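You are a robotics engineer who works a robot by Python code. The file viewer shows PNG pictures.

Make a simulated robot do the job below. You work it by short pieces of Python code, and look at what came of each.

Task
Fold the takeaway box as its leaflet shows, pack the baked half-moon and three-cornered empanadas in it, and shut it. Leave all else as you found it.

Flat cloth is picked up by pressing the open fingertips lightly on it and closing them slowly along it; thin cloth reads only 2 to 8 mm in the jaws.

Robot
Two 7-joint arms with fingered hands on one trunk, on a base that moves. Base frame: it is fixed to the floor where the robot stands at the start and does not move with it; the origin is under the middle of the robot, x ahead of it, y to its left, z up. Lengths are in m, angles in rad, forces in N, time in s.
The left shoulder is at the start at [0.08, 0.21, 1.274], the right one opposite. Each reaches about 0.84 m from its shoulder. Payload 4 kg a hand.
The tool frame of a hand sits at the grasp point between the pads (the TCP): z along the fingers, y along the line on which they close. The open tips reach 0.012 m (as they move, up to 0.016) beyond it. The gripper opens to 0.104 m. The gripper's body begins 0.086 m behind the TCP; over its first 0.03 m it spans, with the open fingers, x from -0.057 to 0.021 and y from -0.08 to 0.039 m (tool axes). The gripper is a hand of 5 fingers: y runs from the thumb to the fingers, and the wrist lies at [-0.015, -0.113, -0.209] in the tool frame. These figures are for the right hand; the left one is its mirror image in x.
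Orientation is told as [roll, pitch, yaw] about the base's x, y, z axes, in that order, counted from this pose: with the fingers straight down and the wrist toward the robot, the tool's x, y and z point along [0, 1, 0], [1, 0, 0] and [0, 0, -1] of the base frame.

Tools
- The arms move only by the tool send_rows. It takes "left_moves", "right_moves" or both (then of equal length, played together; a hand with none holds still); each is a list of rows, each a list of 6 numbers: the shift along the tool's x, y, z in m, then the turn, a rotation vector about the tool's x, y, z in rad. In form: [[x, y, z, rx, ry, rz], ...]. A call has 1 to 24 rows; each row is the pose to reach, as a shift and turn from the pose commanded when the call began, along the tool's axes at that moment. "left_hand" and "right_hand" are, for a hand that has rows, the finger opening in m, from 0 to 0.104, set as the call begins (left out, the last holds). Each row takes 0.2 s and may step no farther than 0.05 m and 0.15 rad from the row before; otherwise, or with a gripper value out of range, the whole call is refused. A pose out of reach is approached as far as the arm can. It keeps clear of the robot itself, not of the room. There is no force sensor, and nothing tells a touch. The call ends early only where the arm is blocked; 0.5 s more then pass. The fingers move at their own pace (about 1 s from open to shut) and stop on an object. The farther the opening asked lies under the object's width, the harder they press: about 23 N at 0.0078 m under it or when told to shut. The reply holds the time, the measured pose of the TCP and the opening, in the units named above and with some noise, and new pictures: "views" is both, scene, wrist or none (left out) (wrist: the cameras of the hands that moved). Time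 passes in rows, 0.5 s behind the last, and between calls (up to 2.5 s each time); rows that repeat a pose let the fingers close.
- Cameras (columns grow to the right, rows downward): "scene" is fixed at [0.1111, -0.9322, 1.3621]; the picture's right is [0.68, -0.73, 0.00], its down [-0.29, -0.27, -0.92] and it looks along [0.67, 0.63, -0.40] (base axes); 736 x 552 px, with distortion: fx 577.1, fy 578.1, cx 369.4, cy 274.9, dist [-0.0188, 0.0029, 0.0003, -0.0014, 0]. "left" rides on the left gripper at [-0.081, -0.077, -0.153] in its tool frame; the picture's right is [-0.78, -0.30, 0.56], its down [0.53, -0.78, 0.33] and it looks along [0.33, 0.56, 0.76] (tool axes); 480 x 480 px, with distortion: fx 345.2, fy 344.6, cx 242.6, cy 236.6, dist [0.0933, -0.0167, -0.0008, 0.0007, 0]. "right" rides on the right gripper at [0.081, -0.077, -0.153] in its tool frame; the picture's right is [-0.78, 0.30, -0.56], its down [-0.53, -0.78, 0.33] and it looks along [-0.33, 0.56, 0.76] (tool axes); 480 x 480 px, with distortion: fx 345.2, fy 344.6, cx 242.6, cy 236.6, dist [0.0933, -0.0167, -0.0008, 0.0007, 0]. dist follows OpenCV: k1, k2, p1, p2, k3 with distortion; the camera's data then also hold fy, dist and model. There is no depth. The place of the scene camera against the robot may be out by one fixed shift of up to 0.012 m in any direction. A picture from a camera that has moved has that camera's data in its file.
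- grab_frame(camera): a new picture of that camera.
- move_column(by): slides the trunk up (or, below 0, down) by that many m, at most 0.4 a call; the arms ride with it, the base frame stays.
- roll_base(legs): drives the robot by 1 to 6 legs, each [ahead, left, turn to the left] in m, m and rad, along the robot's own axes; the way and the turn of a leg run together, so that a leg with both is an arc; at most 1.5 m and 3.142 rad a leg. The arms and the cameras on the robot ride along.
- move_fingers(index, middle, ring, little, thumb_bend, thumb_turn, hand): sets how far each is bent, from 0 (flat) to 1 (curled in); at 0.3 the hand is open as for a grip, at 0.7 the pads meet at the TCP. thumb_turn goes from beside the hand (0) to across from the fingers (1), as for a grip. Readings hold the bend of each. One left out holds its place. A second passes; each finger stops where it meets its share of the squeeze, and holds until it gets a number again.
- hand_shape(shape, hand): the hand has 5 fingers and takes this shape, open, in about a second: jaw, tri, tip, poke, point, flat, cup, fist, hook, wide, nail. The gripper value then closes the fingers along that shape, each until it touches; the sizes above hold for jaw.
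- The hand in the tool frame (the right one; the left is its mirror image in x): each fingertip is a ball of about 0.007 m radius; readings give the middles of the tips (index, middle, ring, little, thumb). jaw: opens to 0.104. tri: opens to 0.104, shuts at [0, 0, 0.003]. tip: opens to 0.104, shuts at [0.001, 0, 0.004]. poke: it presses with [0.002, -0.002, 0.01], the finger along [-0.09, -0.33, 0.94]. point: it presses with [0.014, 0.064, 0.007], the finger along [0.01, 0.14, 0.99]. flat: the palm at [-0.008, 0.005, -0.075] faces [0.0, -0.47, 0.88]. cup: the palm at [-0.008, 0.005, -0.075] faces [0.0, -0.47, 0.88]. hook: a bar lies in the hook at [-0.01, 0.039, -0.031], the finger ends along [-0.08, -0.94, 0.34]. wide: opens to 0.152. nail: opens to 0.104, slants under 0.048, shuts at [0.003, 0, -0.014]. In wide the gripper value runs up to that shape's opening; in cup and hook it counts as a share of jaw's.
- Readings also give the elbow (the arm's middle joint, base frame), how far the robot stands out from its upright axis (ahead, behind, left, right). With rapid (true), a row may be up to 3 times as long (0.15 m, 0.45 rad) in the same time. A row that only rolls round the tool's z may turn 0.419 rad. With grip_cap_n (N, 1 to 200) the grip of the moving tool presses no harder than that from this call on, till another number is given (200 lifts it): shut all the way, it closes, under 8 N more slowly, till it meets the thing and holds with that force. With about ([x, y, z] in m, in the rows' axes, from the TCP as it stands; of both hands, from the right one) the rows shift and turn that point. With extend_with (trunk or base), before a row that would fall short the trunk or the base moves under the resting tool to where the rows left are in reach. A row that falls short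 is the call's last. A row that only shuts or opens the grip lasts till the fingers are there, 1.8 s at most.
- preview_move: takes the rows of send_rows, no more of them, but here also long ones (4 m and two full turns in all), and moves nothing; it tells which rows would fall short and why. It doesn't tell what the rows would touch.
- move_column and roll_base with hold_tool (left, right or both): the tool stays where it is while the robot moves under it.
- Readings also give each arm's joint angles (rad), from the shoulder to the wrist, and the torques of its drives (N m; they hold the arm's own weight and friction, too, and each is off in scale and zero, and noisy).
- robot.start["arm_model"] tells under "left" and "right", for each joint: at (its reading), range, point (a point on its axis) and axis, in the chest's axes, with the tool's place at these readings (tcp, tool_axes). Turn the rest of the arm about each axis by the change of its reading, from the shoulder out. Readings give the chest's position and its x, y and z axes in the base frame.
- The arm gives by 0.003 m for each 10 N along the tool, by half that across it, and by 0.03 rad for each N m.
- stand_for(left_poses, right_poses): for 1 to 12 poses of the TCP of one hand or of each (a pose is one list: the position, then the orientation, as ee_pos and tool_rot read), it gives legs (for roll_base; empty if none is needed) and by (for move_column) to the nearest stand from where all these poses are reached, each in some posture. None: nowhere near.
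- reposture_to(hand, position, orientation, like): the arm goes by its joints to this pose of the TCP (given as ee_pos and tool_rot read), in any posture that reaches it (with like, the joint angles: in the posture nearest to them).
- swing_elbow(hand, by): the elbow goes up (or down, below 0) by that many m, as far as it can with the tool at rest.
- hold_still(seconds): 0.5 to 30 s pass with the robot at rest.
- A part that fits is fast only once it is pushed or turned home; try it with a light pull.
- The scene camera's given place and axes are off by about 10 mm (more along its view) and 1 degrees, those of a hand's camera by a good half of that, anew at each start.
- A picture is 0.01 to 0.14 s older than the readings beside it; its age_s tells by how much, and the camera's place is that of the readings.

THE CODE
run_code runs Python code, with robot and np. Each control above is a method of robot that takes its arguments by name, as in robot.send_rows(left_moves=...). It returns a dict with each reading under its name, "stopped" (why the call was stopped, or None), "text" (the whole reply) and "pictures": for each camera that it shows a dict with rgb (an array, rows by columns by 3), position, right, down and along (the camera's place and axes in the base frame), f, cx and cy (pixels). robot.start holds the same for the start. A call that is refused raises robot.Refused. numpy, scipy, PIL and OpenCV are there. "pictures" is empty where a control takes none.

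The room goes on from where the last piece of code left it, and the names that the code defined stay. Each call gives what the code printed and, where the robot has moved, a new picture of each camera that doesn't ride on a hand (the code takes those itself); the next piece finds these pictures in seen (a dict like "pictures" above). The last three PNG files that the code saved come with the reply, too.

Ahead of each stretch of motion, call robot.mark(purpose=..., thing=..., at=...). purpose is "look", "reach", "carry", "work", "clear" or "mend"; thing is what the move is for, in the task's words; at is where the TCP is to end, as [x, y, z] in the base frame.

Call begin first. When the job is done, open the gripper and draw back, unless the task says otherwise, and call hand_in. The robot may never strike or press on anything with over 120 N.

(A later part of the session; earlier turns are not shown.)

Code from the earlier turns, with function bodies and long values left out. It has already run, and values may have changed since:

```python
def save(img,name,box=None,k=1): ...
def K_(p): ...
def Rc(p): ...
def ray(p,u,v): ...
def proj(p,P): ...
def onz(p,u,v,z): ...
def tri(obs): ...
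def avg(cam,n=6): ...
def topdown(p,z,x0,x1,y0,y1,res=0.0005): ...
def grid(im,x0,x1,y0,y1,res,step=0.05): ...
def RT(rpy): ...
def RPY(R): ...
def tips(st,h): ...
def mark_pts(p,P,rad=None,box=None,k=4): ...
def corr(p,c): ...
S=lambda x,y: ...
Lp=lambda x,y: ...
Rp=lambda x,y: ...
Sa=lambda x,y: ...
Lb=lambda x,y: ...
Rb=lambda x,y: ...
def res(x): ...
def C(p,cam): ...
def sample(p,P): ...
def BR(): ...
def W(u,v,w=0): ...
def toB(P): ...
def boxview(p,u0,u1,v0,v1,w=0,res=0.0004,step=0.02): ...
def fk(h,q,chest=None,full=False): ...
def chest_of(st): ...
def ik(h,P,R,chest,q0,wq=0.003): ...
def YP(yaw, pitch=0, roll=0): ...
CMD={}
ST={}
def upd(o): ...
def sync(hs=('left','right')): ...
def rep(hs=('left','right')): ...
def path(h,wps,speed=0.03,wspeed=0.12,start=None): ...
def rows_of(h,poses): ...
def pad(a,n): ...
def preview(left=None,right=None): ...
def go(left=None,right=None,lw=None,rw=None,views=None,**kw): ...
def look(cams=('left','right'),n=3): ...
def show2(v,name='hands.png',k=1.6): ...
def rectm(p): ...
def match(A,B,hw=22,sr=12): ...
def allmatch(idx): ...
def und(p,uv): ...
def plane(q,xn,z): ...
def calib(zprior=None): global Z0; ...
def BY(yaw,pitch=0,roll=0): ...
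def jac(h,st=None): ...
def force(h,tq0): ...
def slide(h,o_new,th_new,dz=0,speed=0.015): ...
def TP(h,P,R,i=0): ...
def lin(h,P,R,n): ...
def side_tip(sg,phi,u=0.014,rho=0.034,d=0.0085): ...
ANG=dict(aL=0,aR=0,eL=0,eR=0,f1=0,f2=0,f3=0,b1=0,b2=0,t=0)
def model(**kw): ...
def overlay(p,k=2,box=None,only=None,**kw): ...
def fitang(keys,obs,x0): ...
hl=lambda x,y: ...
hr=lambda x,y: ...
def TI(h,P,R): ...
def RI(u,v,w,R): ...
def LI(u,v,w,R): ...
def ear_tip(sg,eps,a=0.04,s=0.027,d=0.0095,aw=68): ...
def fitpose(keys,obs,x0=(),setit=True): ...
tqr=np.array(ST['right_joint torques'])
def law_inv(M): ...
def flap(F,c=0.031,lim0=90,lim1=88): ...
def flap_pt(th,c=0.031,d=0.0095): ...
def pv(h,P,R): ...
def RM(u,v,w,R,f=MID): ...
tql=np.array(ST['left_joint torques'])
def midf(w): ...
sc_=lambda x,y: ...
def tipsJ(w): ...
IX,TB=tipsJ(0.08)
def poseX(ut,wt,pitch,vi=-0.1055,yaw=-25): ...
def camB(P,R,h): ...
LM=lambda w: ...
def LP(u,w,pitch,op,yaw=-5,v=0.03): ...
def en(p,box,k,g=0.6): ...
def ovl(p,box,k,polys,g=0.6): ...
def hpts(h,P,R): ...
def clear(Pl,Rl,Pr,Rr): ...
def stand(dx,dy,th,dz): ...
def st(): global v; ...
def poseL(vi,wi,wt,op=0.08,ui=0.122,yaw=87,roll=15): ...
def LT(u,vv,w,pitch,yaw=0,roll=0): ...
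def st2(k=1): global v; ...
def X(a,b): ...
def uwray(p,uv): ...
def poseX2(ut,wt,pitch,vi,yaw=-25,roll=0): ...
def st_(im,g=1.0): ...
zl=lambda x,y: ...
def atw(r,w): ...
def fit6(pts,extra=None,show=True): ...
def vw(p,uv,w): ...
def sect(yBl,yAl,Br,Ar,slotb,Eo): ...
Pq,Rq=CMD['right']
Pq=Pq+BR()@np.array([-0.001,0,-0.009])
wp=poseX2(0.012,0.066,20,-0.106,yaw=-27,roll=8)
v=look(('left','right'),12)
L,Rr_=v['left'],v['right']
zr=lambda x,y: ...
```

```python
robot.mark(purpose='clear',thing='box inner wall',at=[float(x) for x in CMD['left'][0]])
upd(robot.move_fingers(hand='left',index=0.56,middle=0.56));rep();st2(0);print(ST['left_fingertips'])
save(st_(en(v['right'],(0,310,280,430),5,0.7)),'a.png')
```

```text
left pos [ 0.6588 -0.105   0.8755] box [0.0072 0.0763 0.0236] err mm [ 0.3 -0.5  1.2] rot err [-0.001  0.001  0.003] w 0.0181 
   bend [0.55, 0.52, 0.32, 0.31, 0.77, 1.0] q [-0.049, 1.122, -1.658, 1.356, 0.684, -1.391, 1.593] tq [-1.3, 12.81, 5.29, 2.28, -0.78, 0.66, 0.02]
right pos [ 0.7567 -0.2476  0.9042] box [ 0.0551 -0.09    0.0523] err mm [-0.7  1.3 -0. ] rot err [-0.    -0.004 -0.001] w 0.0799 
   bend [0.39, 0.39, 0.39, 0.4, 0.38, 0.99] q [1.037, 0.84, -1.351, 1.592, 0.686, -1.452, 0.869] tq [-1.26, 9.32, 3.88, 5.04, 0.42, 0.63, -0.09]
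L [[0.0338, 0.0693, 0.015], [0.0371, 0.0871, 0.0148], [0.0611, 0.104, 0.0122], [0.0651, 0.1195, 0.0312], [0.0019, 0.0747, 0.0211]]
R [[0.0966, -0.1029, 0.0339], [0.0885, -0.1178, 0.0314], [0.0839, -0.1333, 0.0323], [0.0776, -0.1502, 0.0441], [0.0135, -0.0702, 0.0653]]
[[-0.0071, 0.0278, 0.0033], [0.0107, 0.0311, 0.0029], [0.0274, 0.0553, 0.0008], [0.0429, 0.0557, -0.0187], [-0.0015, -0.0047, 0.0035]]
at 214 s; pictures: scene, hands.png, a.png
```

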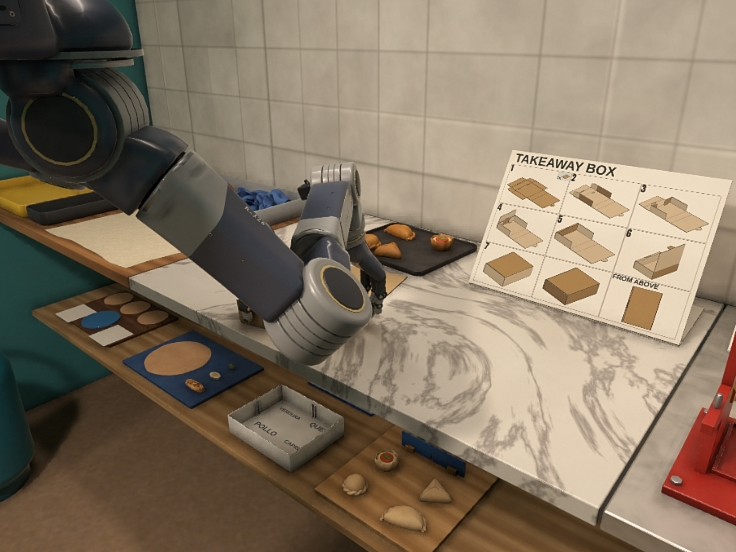

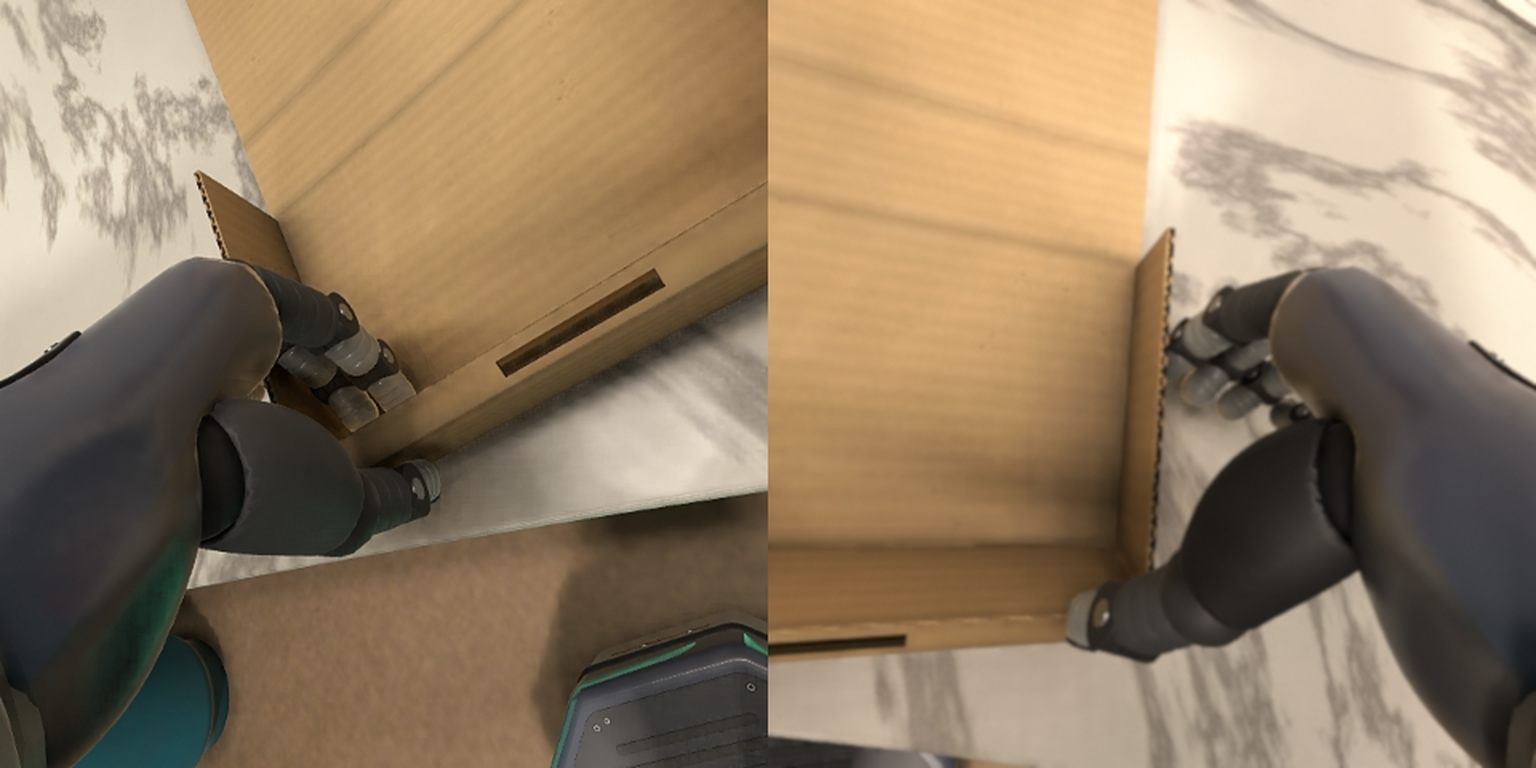

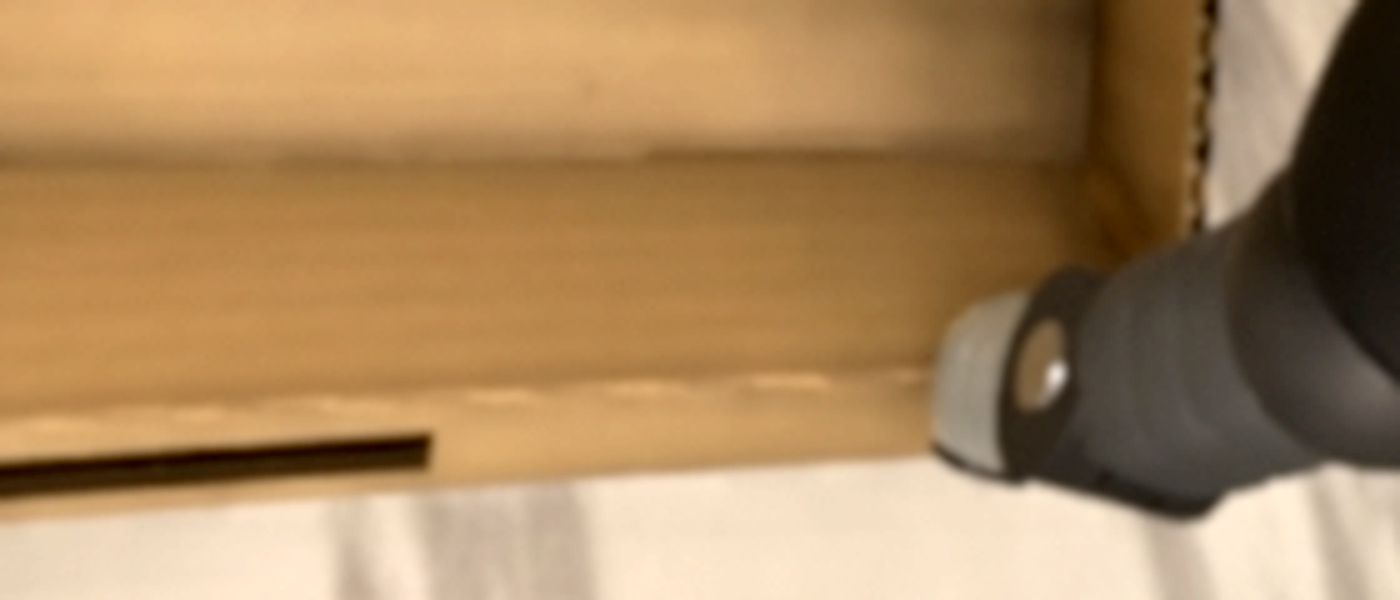

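```python
robot.mark(purpose='mend',thing='box inner wall tabs',at=[float(x) for x in CMD['left'][0]])
upd(robot.move_fingers(hand='left',index=0.618,middle=0.622));rep();st2(0);print(ST['left_fingertips'])
save(st_(en(v['right'],(0,310,280,430),5,0.7)),'a.png')
```

```text
left pos [ 0.6589 -0.1051  0.8755] box [0.0072 0.0761 0.0236] err mm [ 0.4 -0.6  1.2] rot err [-0.     0.     0.003] w 0.0153 
   bend [0.56, 0.52, 0.33, 0.31, 0.77, 1.0] q [-0.051, 1.122, -1.658, 1.356, 0.684, -1.391, 1.593] tq [-1.04, 12.58, 5.15, 2.45, -0.8, 0.67, 0.03]
right pos [ 0.7566 -0.2478  0.9042] box [ 0.0549 -0.0901  0.0523] err mm [-0.8  1.1 -0. ] rot err [-0.    -0.004 -0.001] w 0.0805 
   bend [0.39, 0.39, 0.39, 0.4, 0.38, 0.99] q [1.037, 0.84, -1.351, 1.592, 0.686, -1.452, 0.871] tq [-1.4, 9.16, 3.96, 5.21, 0.52, 0.71, -0.07]
L [[0.0304, 0.0703, 0.0149], [0.0336, 0.087, 0.0125], [0.0611, 0.1027, 0.0111], [0.0652, 0.1194, 0.0313], [0.0006, 0.0745, 0.0222]]
R [[0.0959, -0.1022, 0.0334], [0.0883, -0.1179, 0.0314], [0.0838, -0.1335, 0.0323], [0.0775, -0.1503, 0.0441], [0.0134, -0.0704, 0.0653]]
[[-0.006, 0.0244, 0.0041], [0.0107, 0.0281, 0.0058], [0.0262, 0.0554, 0.002], [0.0429, 0.0557, -0.0187], [-0.0016, -0.0062, 0.0026]]
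at 215 s; pictures: scene, hands.png, a.png
```

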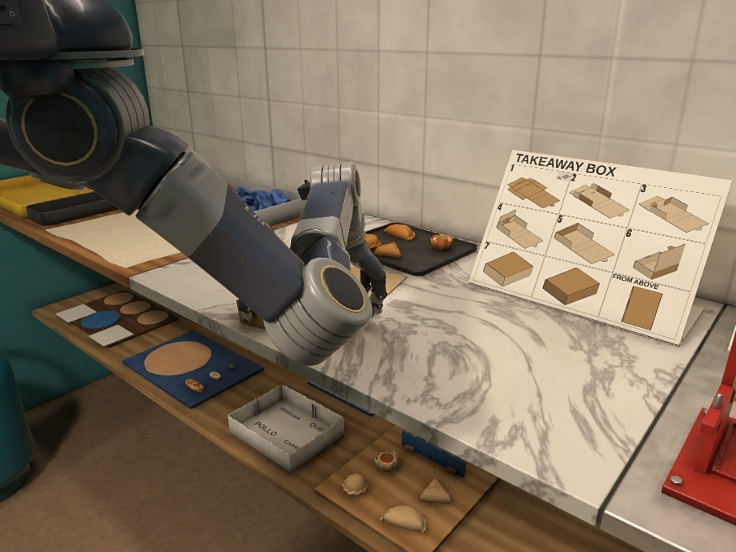

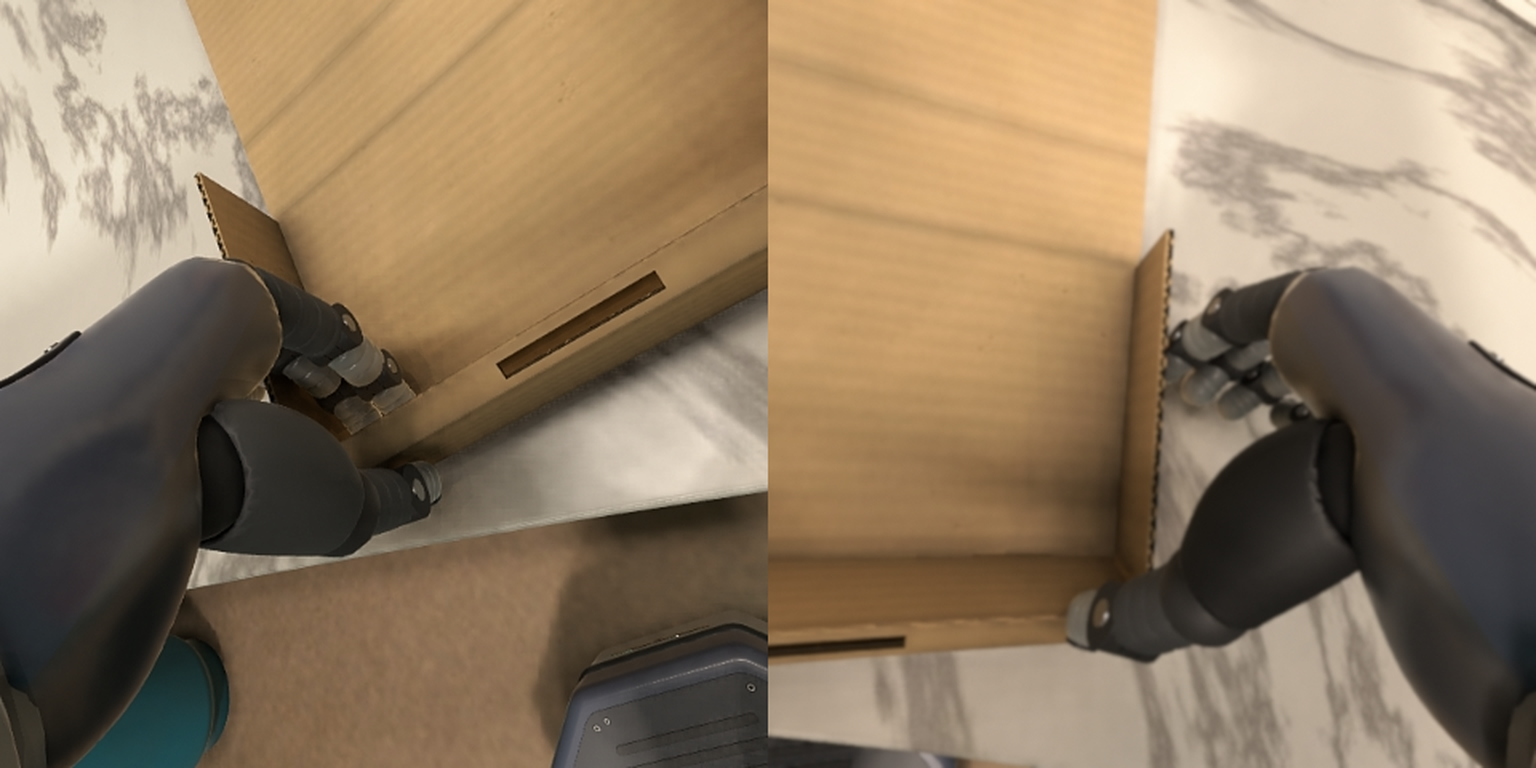

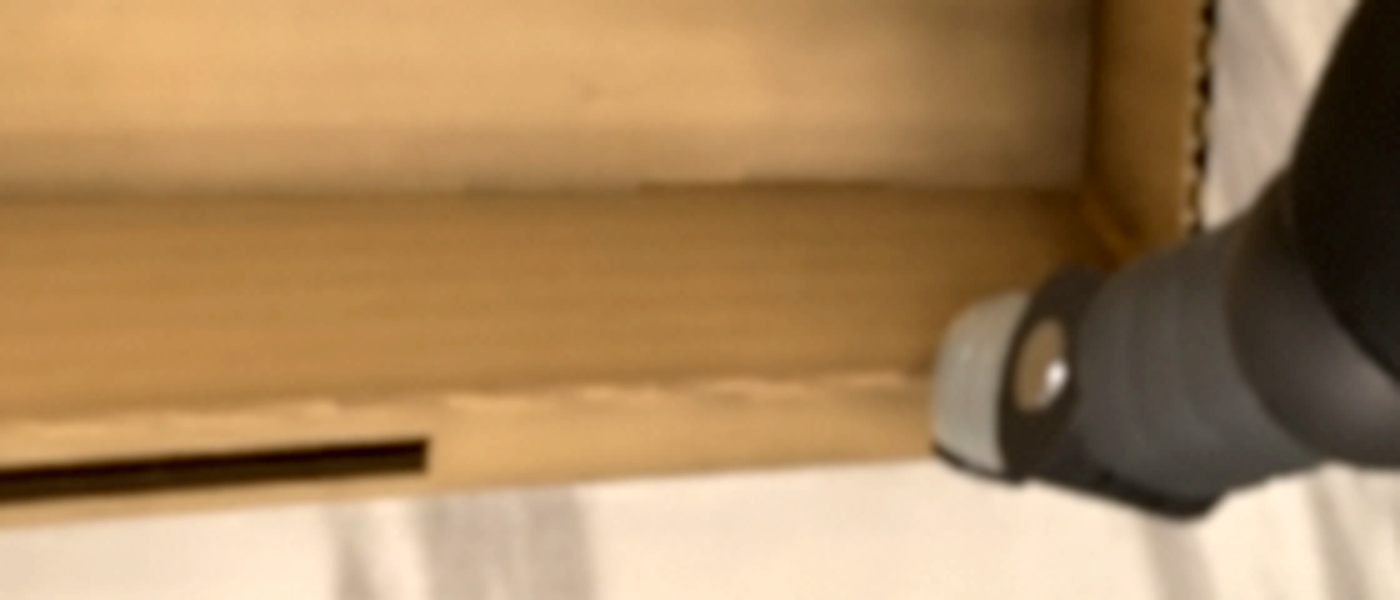

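```python
import inspect
st2(1)
save(en(v['right'],(100,100,400,400),3,0.55),'d.png')
```

```text
L [[0.0304, 0.0703, 0.0149], [0.0336, 0.087, 0.0125], [0.0611, 0.1027, 0.0111], [0.0652, 0.1194, 0.0313], [0.0006, 0.0745, 0.0222]]
R [[0.0959, -0.1022, 0.0334], [0.0883, -0.1179, 0.0314], [0.0838, -0.1335, 0.0323], [0.0775, -0.1503, 0.0441], [0.0134, -0.0704, 0.0653]]
at 215 s; pictures: hands.png, c.png, d.png
```

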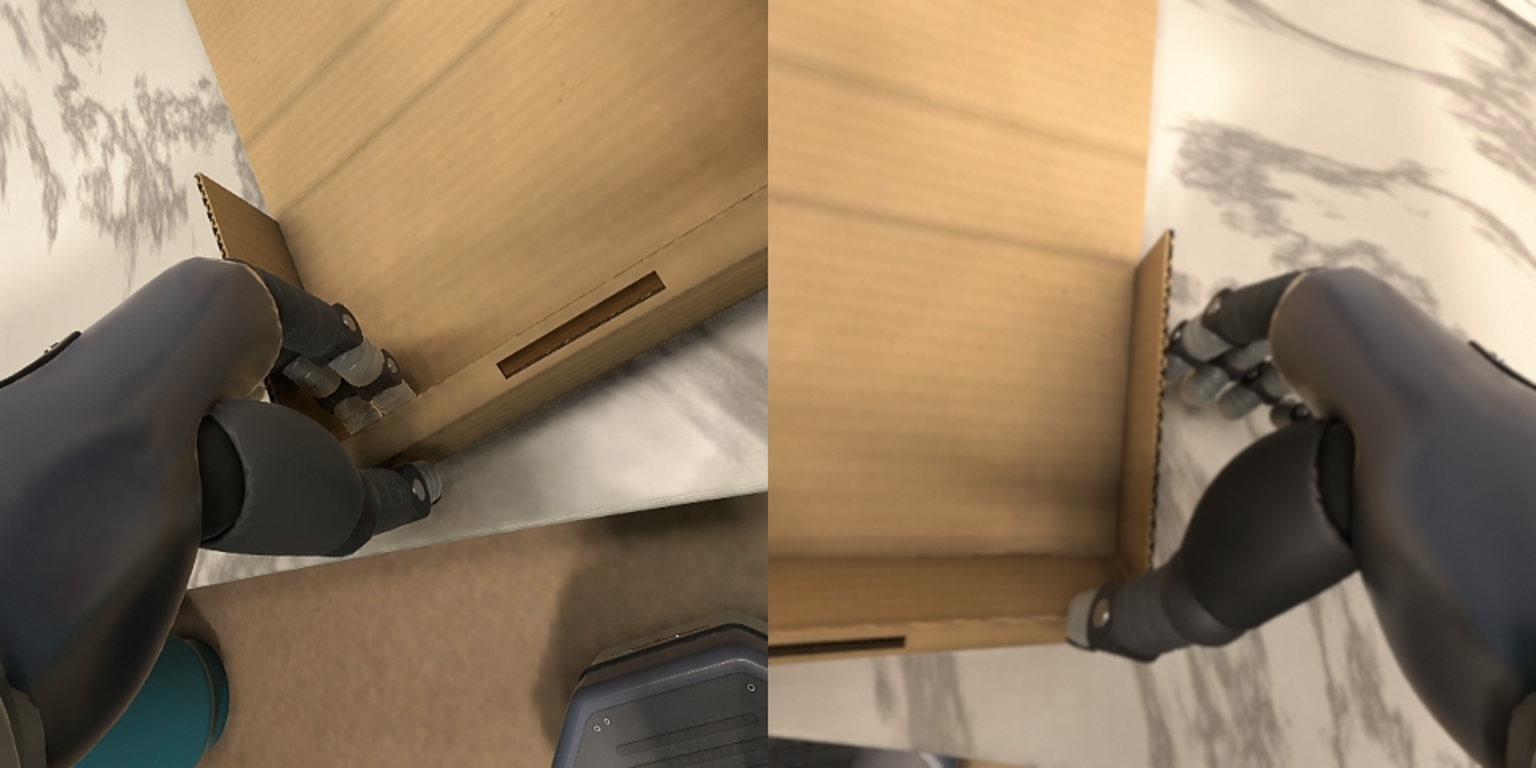

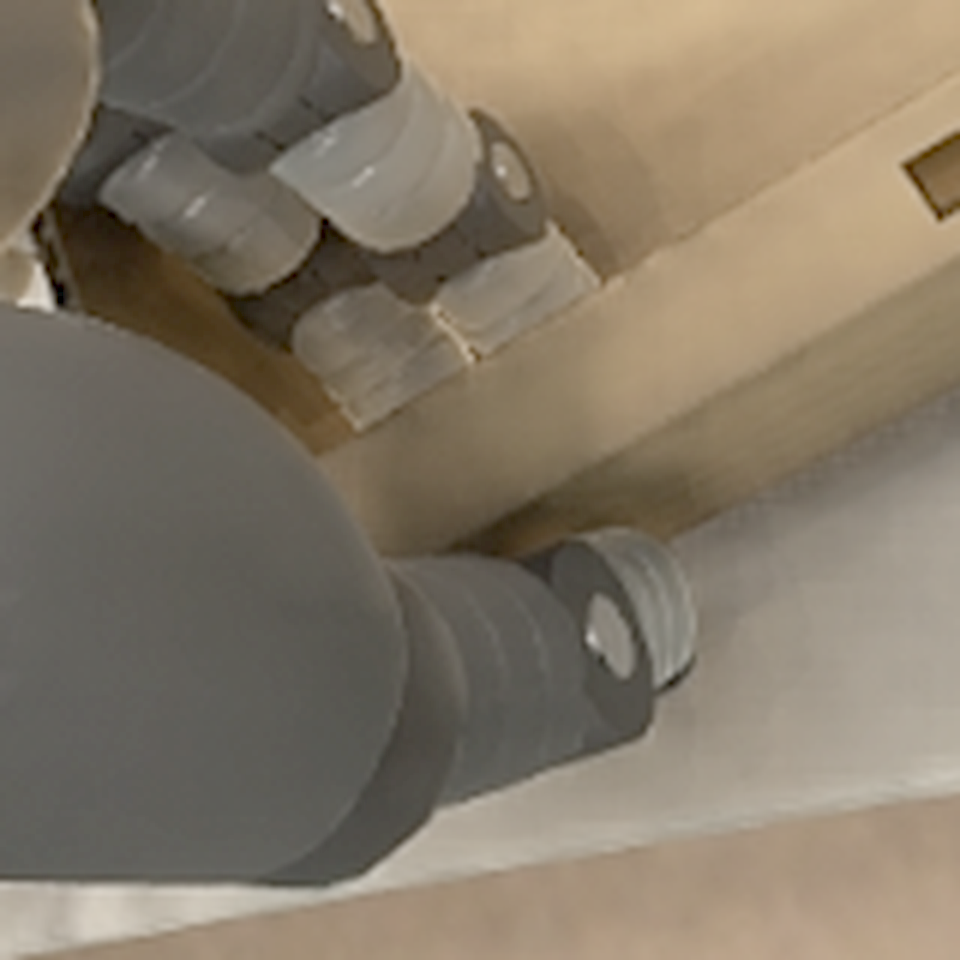

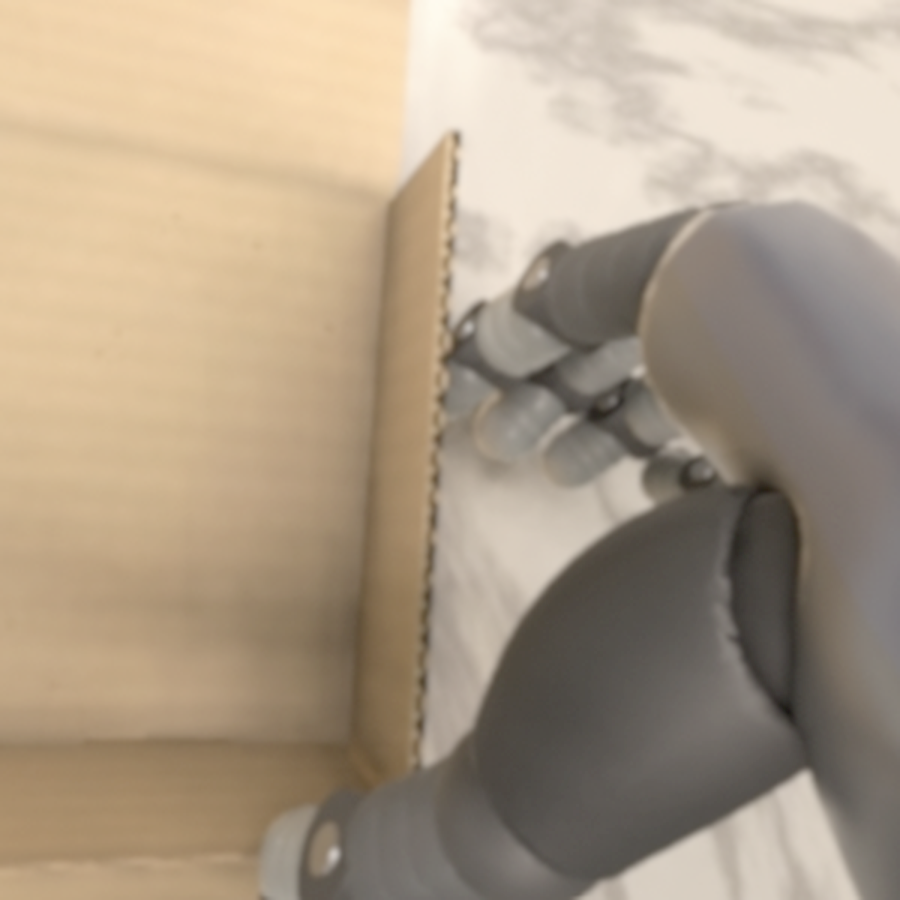

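```python
L=v['left'];Rr_=v['right']
fitpose(['aL','aR'],[(L,'wallL',2,hl(197,175)),(L,'base',3,hl(278,221)),(Rr_,'base',2,hr(1135,267)),(Rr_,'wallR',2,hr(1170,231))],[ANG['aL'],ANG['aR']])
print('L',toB(tips(ST,'left')).round(4).tolist());print('R',toB(tips(ST,'right')).round(4).tolist())
print(toB(C(L,'left')['position']),toB(C(Rr_,'right')['position']))
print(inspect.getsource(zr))
save(st_(en(Rr_,(0,300,240,440),5,0.7)),'d.png')
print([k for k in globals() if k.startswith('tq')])
```

```text
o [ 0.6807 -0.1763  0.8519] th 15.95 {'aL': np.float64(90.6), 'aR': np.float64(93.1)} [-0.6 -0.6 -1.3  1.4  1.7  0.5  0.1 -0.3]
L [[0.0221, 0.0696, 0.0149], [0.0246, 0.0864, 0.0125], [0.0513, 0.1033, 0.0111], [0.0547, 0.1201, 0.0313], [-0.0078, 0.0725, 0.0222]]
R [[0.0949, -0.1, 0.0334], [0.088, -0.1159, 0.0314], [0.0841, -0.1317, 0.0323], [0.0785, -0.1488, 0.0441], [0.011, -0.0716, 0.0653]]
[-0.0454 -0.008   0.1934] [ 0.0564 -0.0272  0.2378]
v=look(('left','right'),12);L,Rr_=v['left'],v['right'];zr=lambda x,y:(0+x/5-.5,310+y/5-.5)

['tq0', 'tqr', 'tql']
at 215 s; pictures: d.png
```

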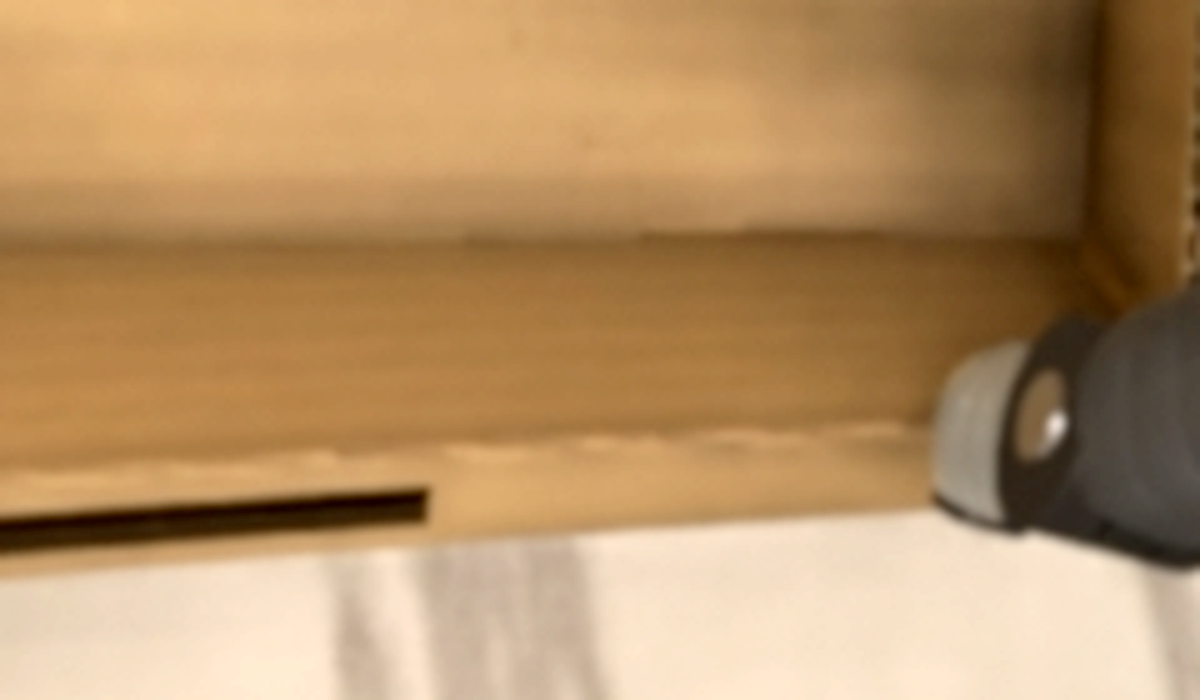

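```python
zr=lambda x,y:(0+x/5-.5,300+y/5-.5)
save(st_(en(L,(280,130,480,300),5,0.7)),'c.png')
for nm,uv in (('foot',(760,230)),('B',(760,437)),('A',(760,523))):
    r=uwray(Rr_,zr(*uv));print(nm,[atw(r,w).round(4) for w in (0.002,0.006,0.05,0.058)])
print(CMD['right'][0],toB(CMD['right'][0]+CMD['right'][1]@TB),toB(CMD['right'][0]+CMD['right'][1]@IX), toB(CMD['left'][0]))
print(force('right',tqr),force('left',tql))
```

```text
foot [array([0.0157, 0.002 ]), array([0.0164, 0.006 ]), array([0.024, 0.05 ]), array([0.0254, 0.058 ])]
B [array([-0.0089,  0.002 ]), array([-0.0078,  0.006 ]), array([0.0044, 0.05  ]), array([0.0066, 0.058 ])]
A [array([-0.0189,  0.002 ]), array([-0.0176,  0.006 ]), array([-0.0035,  0.05  ]), array([-0.001,  0.058])]
[ 0.7574 -0.2489  0.9042] [ 0.0128 -0.0728  0.066 ] [ 0.0959 -0.102   0.0333] [-0.0015  0.0751  0.0224]
[-0.1022 -1.9829 -5.2471] [-1.6223  1.3906  2.1156]
at 215 s; pictures: c.png
```

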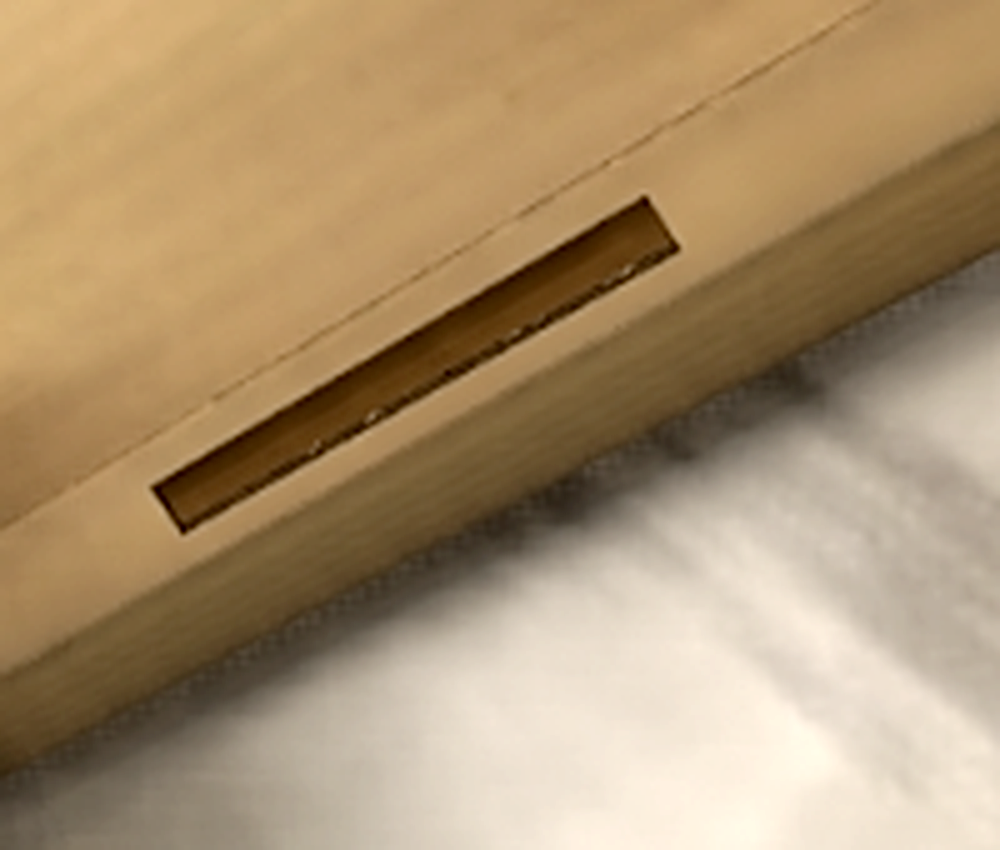

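```python
robot.mark(purpose='work',thing='inner wall of the takeaway box',at=[float(x) for x in CMD['left'][0]])
o=upd(robot.move_fingers(index=0.64,middle=0.644,hand='left'))
def chk(k=1):
    global v,L,Rr_
    v=look(('left','right'),6);L,Rr_=v['left'],v['right'];show2(v)
    print('L',toB(tips(ST,'left')).round(4).tolist(),ST['left_width'],ST['left_bend']);print('R',toB(tips(ST,'right')).round(4).tolist())
    print('F',force('right',tqr).round(1),force('left',tql).round(1))
    save(st_(en(Rr_,(0,300,240,440),5,0.7)),'d.png')
chk()
```

```text
L [[0.0189, 0.0681, 0.0149], [0.0191, 0.0872, 0.014], [0.0493, 0.1051, 0.0115], [0.0546, 0.1202, 0.0313], [-0.0079, 0.0726, 0.0222]] 0.0118 [0.58, 0.57, 0.34, 0.31, 0.77, 1.0]
R [[0.0965, -0.1005, 0.0334], [0.0881, -0.116, 0.0313], [0.0842, -0.1317, 0.0322], [0.0786, -0.1488, 0.044], [0.0111, -0.0717, 0.0652]]
F [-0.1 -2.  -5.1] [-1.8  1.7  2.8]
at 216 s; pictures: scene, hands.png, d.png
```

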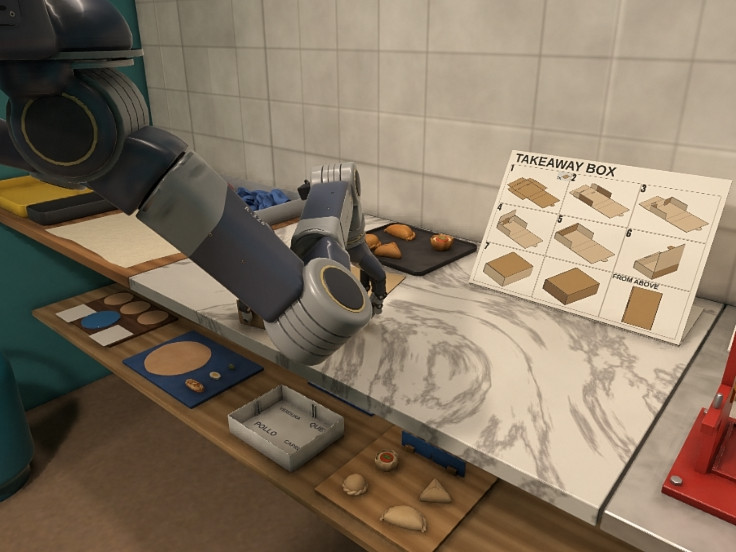

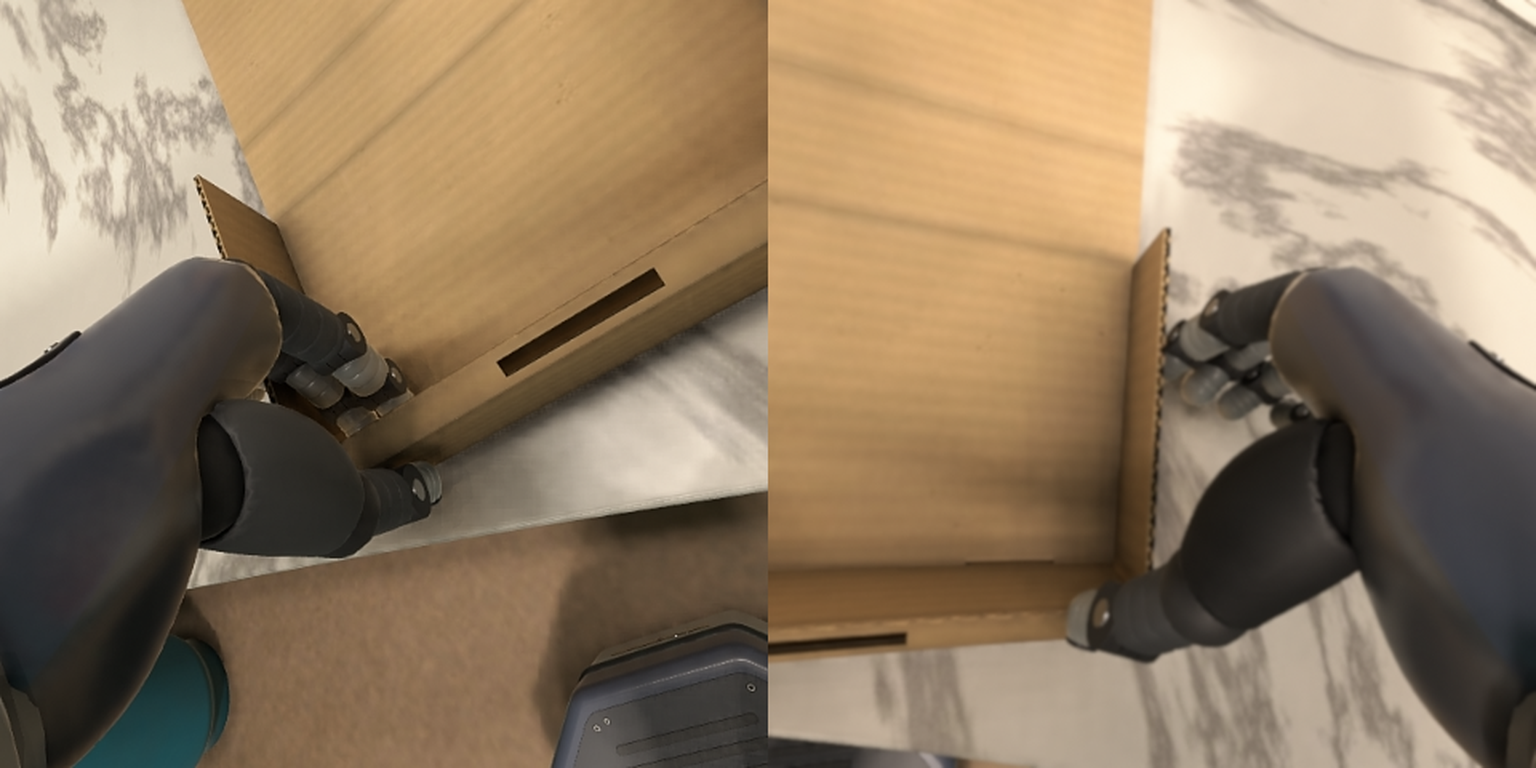

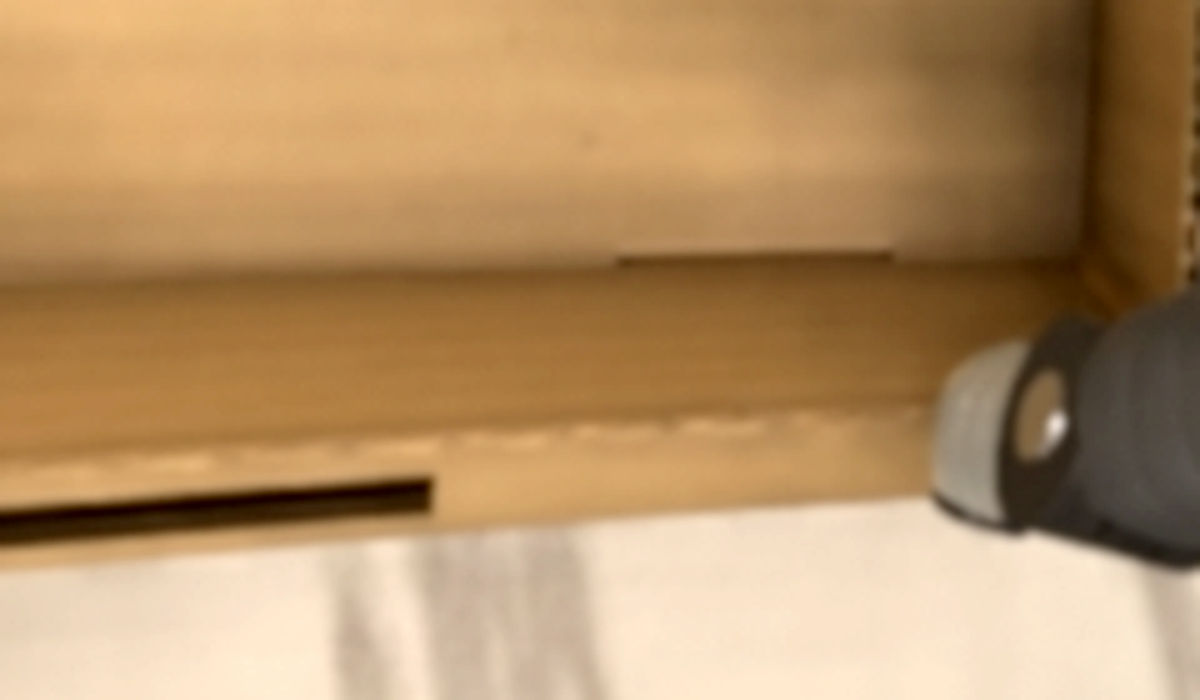

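```python
v=look(('left','right'),16);L,Rr_=v['left'],v['right']
fitpose(['aL','aR'],[(L,'wallL',2,hl(197,177)),(L,'base',3,hl(277,223)),(Rr_,'base',2,hr(1132,266)),(Rr_,'wallR',2,hr(1168,229))],[ANG['aL'],ANG['aR']])
for nm,uv in (('dark L',(620,258)),('dark R',(893,252)),('foot',(760,267)),('B',(760,424)),('A',(760,510))):
    print(nm,[vw(Rr_,zr(*uv),w).round(4) for w in ((0.002,0.006) if nm[0] in 'df' else (0.05,0.058))])
save(st_(en(Rr_,(110,335,200,370),14,0.8)),'d.png')
```

```text
o [ 0.6805 -0.1761  0.8519] th 16.27 {'aL': np.float64(91.5), 'aR': np.float64(92.6)} [-0.7 -0.7 -1.4  1.7  2.   0.2  0.  -0. ]
dark L [array([ 0.0124, -0.0359,  0.002 ]), array([ 0.0132, -0.0358,  0.006 ])]
dark R [array([ 0.0126, -0.0694,  0.002 ]), array([ 0.0133, -0.0687,  0.006 ])]
foot [array([ 0.011 , -0.0527,  0.002 ]), array([ 0.0118, -0.0523,  0.006 ])]
B [array([ 0.0054, -0.0493,  0.05  ]), array([ 0.0075, -0.0484,  0.058 ])]
A [array([-0.0026, -0.0502,  0.05  ]), array([-0.0001, -0.0492,  0.058 ])]
at 216 s; pictures: d.png
```

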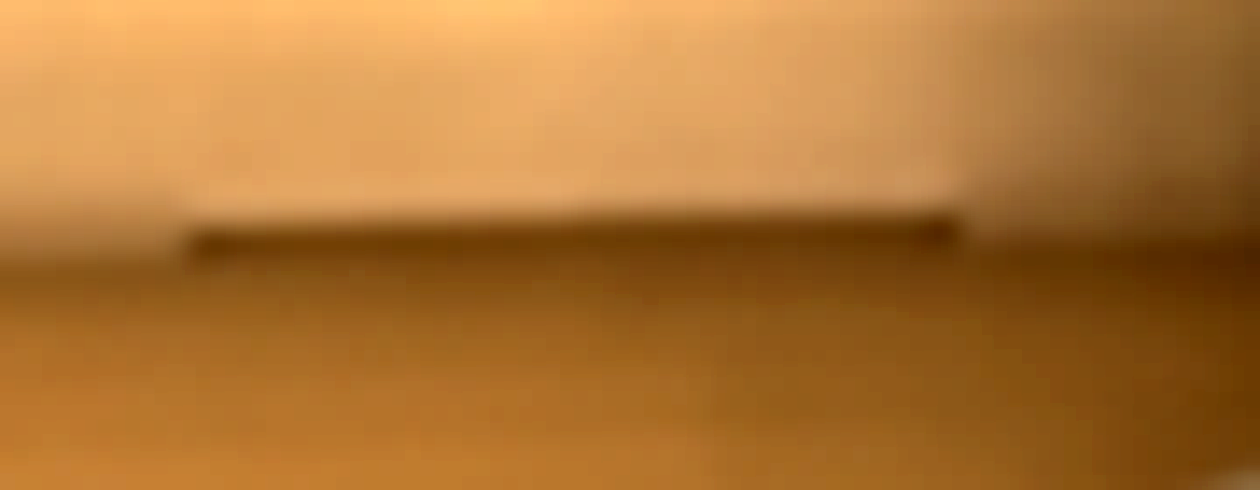

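```python
P0,R0=CMD['right'];T0=toB(P0+R0@TB)
def RP(u,w,dv=0): return (W(u,T0[1]+dv,w)-R0@TB,R0)
tqr=np.array(ST['right_joint torques'])
robot.mark(purpose='work',thing='top strip of the takeaway box',at=[float(x) for x in RP(0.016,0.048)[0]])
o=go(right=path('right',[RP(0.0135,0.058,-0.001)+(0.005,),RP(0.016,0.048,-0.002)+(0.004,)]))
chk()
```

```text
L [[0.0133, 0.0652, 0.0079], [0.016, 0.0837, 0.0067], [0.0476, 0.0969, -0.0028], [0.062, 0.108, 0.015], [-0.0091, 0.0719, 0.0231]] 0.0125 [0.58, 0.56, 0.34, 0.31, 0.77, 1.0]
R [[0.0903, -0.1008, 0.0081], [0.0799, -0.1142, 0.0046], [0.0735, -0.1291, 0.0031], [0.0682, -0.148, 0.0118], [0.0228, -0.0704, 0.0739]]
F [-0.1  1.7 12.3] [-0.9  0.3  1. ]
at 217 s; pictures: scene, hands.png, d.png
```

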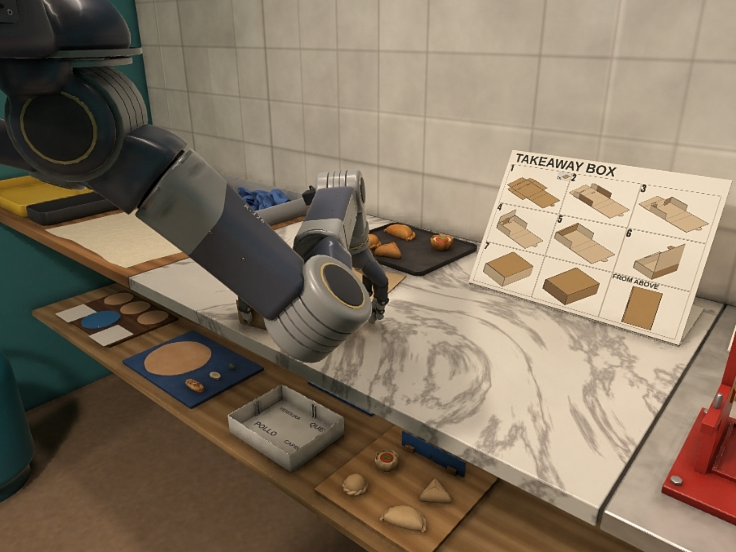

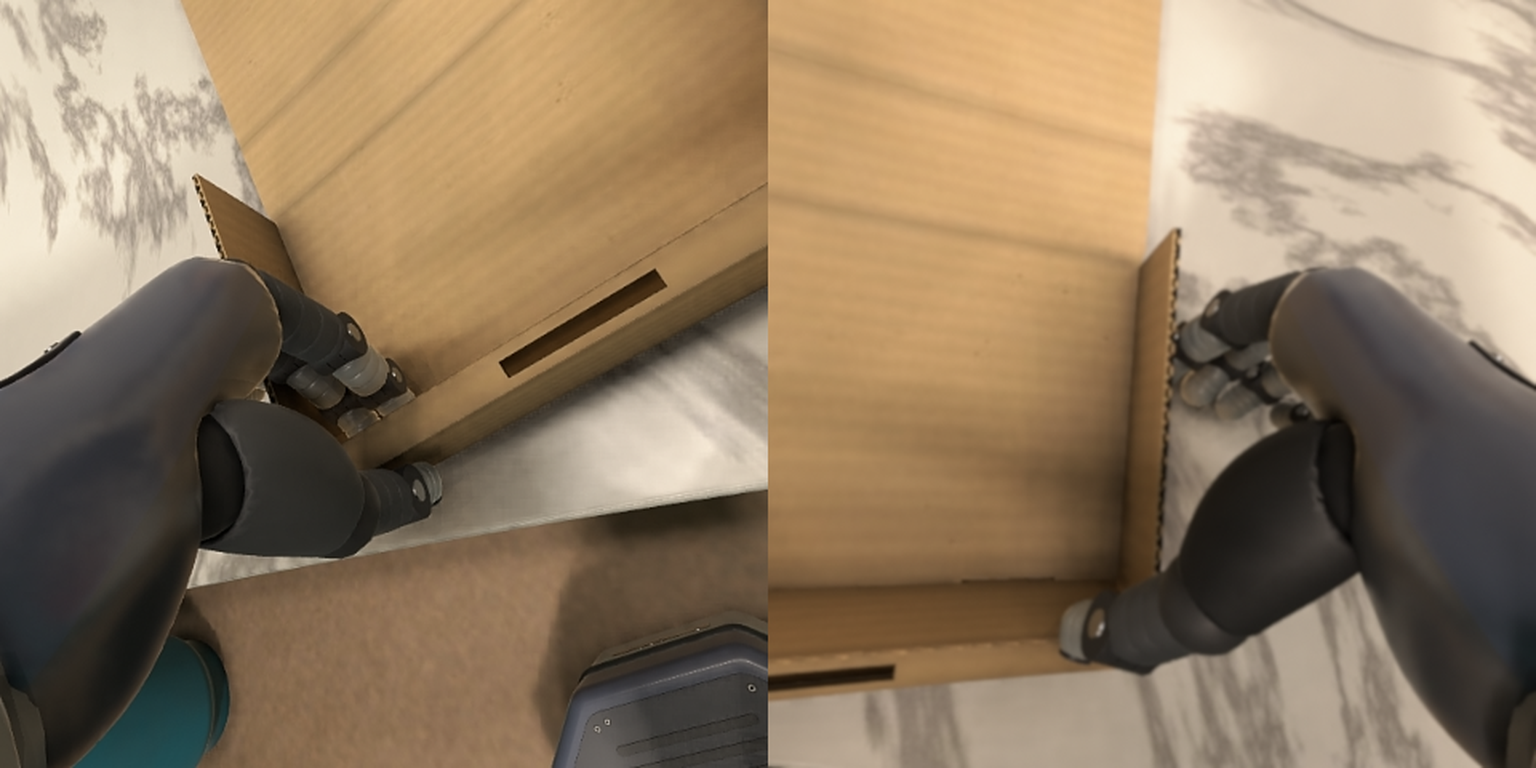

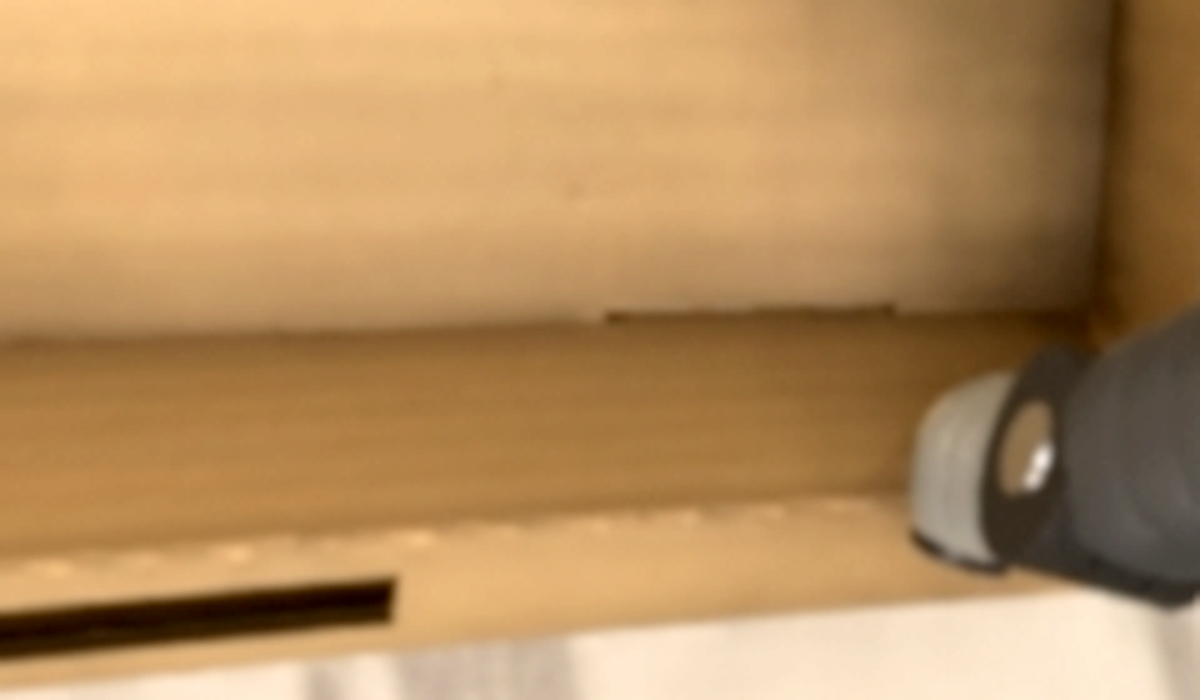

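```python
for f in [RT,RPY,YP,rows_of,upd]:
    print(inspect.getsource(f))
import types
names=set()
for k,f in list(globals().items()):
    if isinstance(f,types.FunctionType) and f.__globals__ is globals():
        def cn(c):
            s=set(c.co_names)
            for x in c.co_consts:
                if isinstance(x,types.CodeType): s|=cn(x)
            return s
        g=[n for n in cn(f.__code__) if n in globals() and not isinstance(globals()[n],(types.FunctionType,types.ModuleType,type))]
        if g: print(k,g)
```

```text
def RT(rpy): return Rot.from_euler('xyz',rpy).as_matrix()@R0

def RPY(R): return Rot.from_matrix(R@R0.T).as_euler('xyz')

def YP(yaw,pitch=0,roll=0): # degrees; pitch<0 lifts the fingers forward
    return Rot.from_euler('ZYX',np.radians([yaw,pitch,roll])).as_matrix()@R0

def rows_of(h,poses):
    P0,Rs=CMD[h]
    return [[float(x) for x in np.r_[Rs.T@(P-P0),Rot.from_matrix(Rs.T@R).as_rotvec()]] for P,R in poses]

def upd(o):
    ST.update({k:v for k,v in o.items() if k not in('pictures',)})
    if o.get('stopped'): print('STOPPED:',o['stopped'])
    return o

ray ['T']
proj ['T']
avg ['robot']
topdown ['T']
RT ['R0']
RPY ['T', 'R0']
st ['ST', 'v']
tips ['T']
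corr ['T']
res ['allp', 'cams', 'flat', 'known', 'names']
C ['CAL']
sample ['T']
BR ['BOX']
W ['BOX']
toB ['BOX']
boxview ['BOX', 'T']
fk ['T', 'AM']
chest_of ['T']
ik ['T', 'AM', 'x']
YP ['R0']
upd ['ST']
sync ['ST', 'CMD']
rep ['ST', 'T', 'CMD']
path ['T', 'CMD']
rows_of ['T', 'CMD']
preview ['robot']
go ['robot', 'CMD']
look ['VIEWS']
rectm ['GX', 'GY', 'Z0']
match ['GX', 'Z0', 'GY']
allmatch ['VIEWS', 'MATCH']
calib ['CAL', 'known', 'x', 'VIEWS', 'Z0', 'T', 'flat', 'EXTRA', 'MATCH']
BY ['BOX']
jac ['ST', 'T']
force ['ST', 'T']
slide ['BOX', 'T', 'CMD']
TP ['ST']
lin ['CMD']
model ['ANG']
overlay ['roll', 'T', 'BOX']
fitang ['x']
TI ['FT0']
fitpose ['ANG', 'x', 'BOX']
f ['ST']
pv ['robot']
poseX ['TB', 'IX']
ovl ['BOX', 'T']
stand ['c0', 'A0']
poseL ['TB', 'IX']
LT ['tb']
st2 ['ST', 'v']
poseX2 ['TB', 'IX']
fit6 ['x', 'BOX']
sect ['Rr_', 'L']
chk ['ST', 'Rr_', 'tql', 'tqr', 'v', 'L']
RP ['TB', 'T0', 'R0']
at 217 s; pictures: none, as the robot has not moved
```

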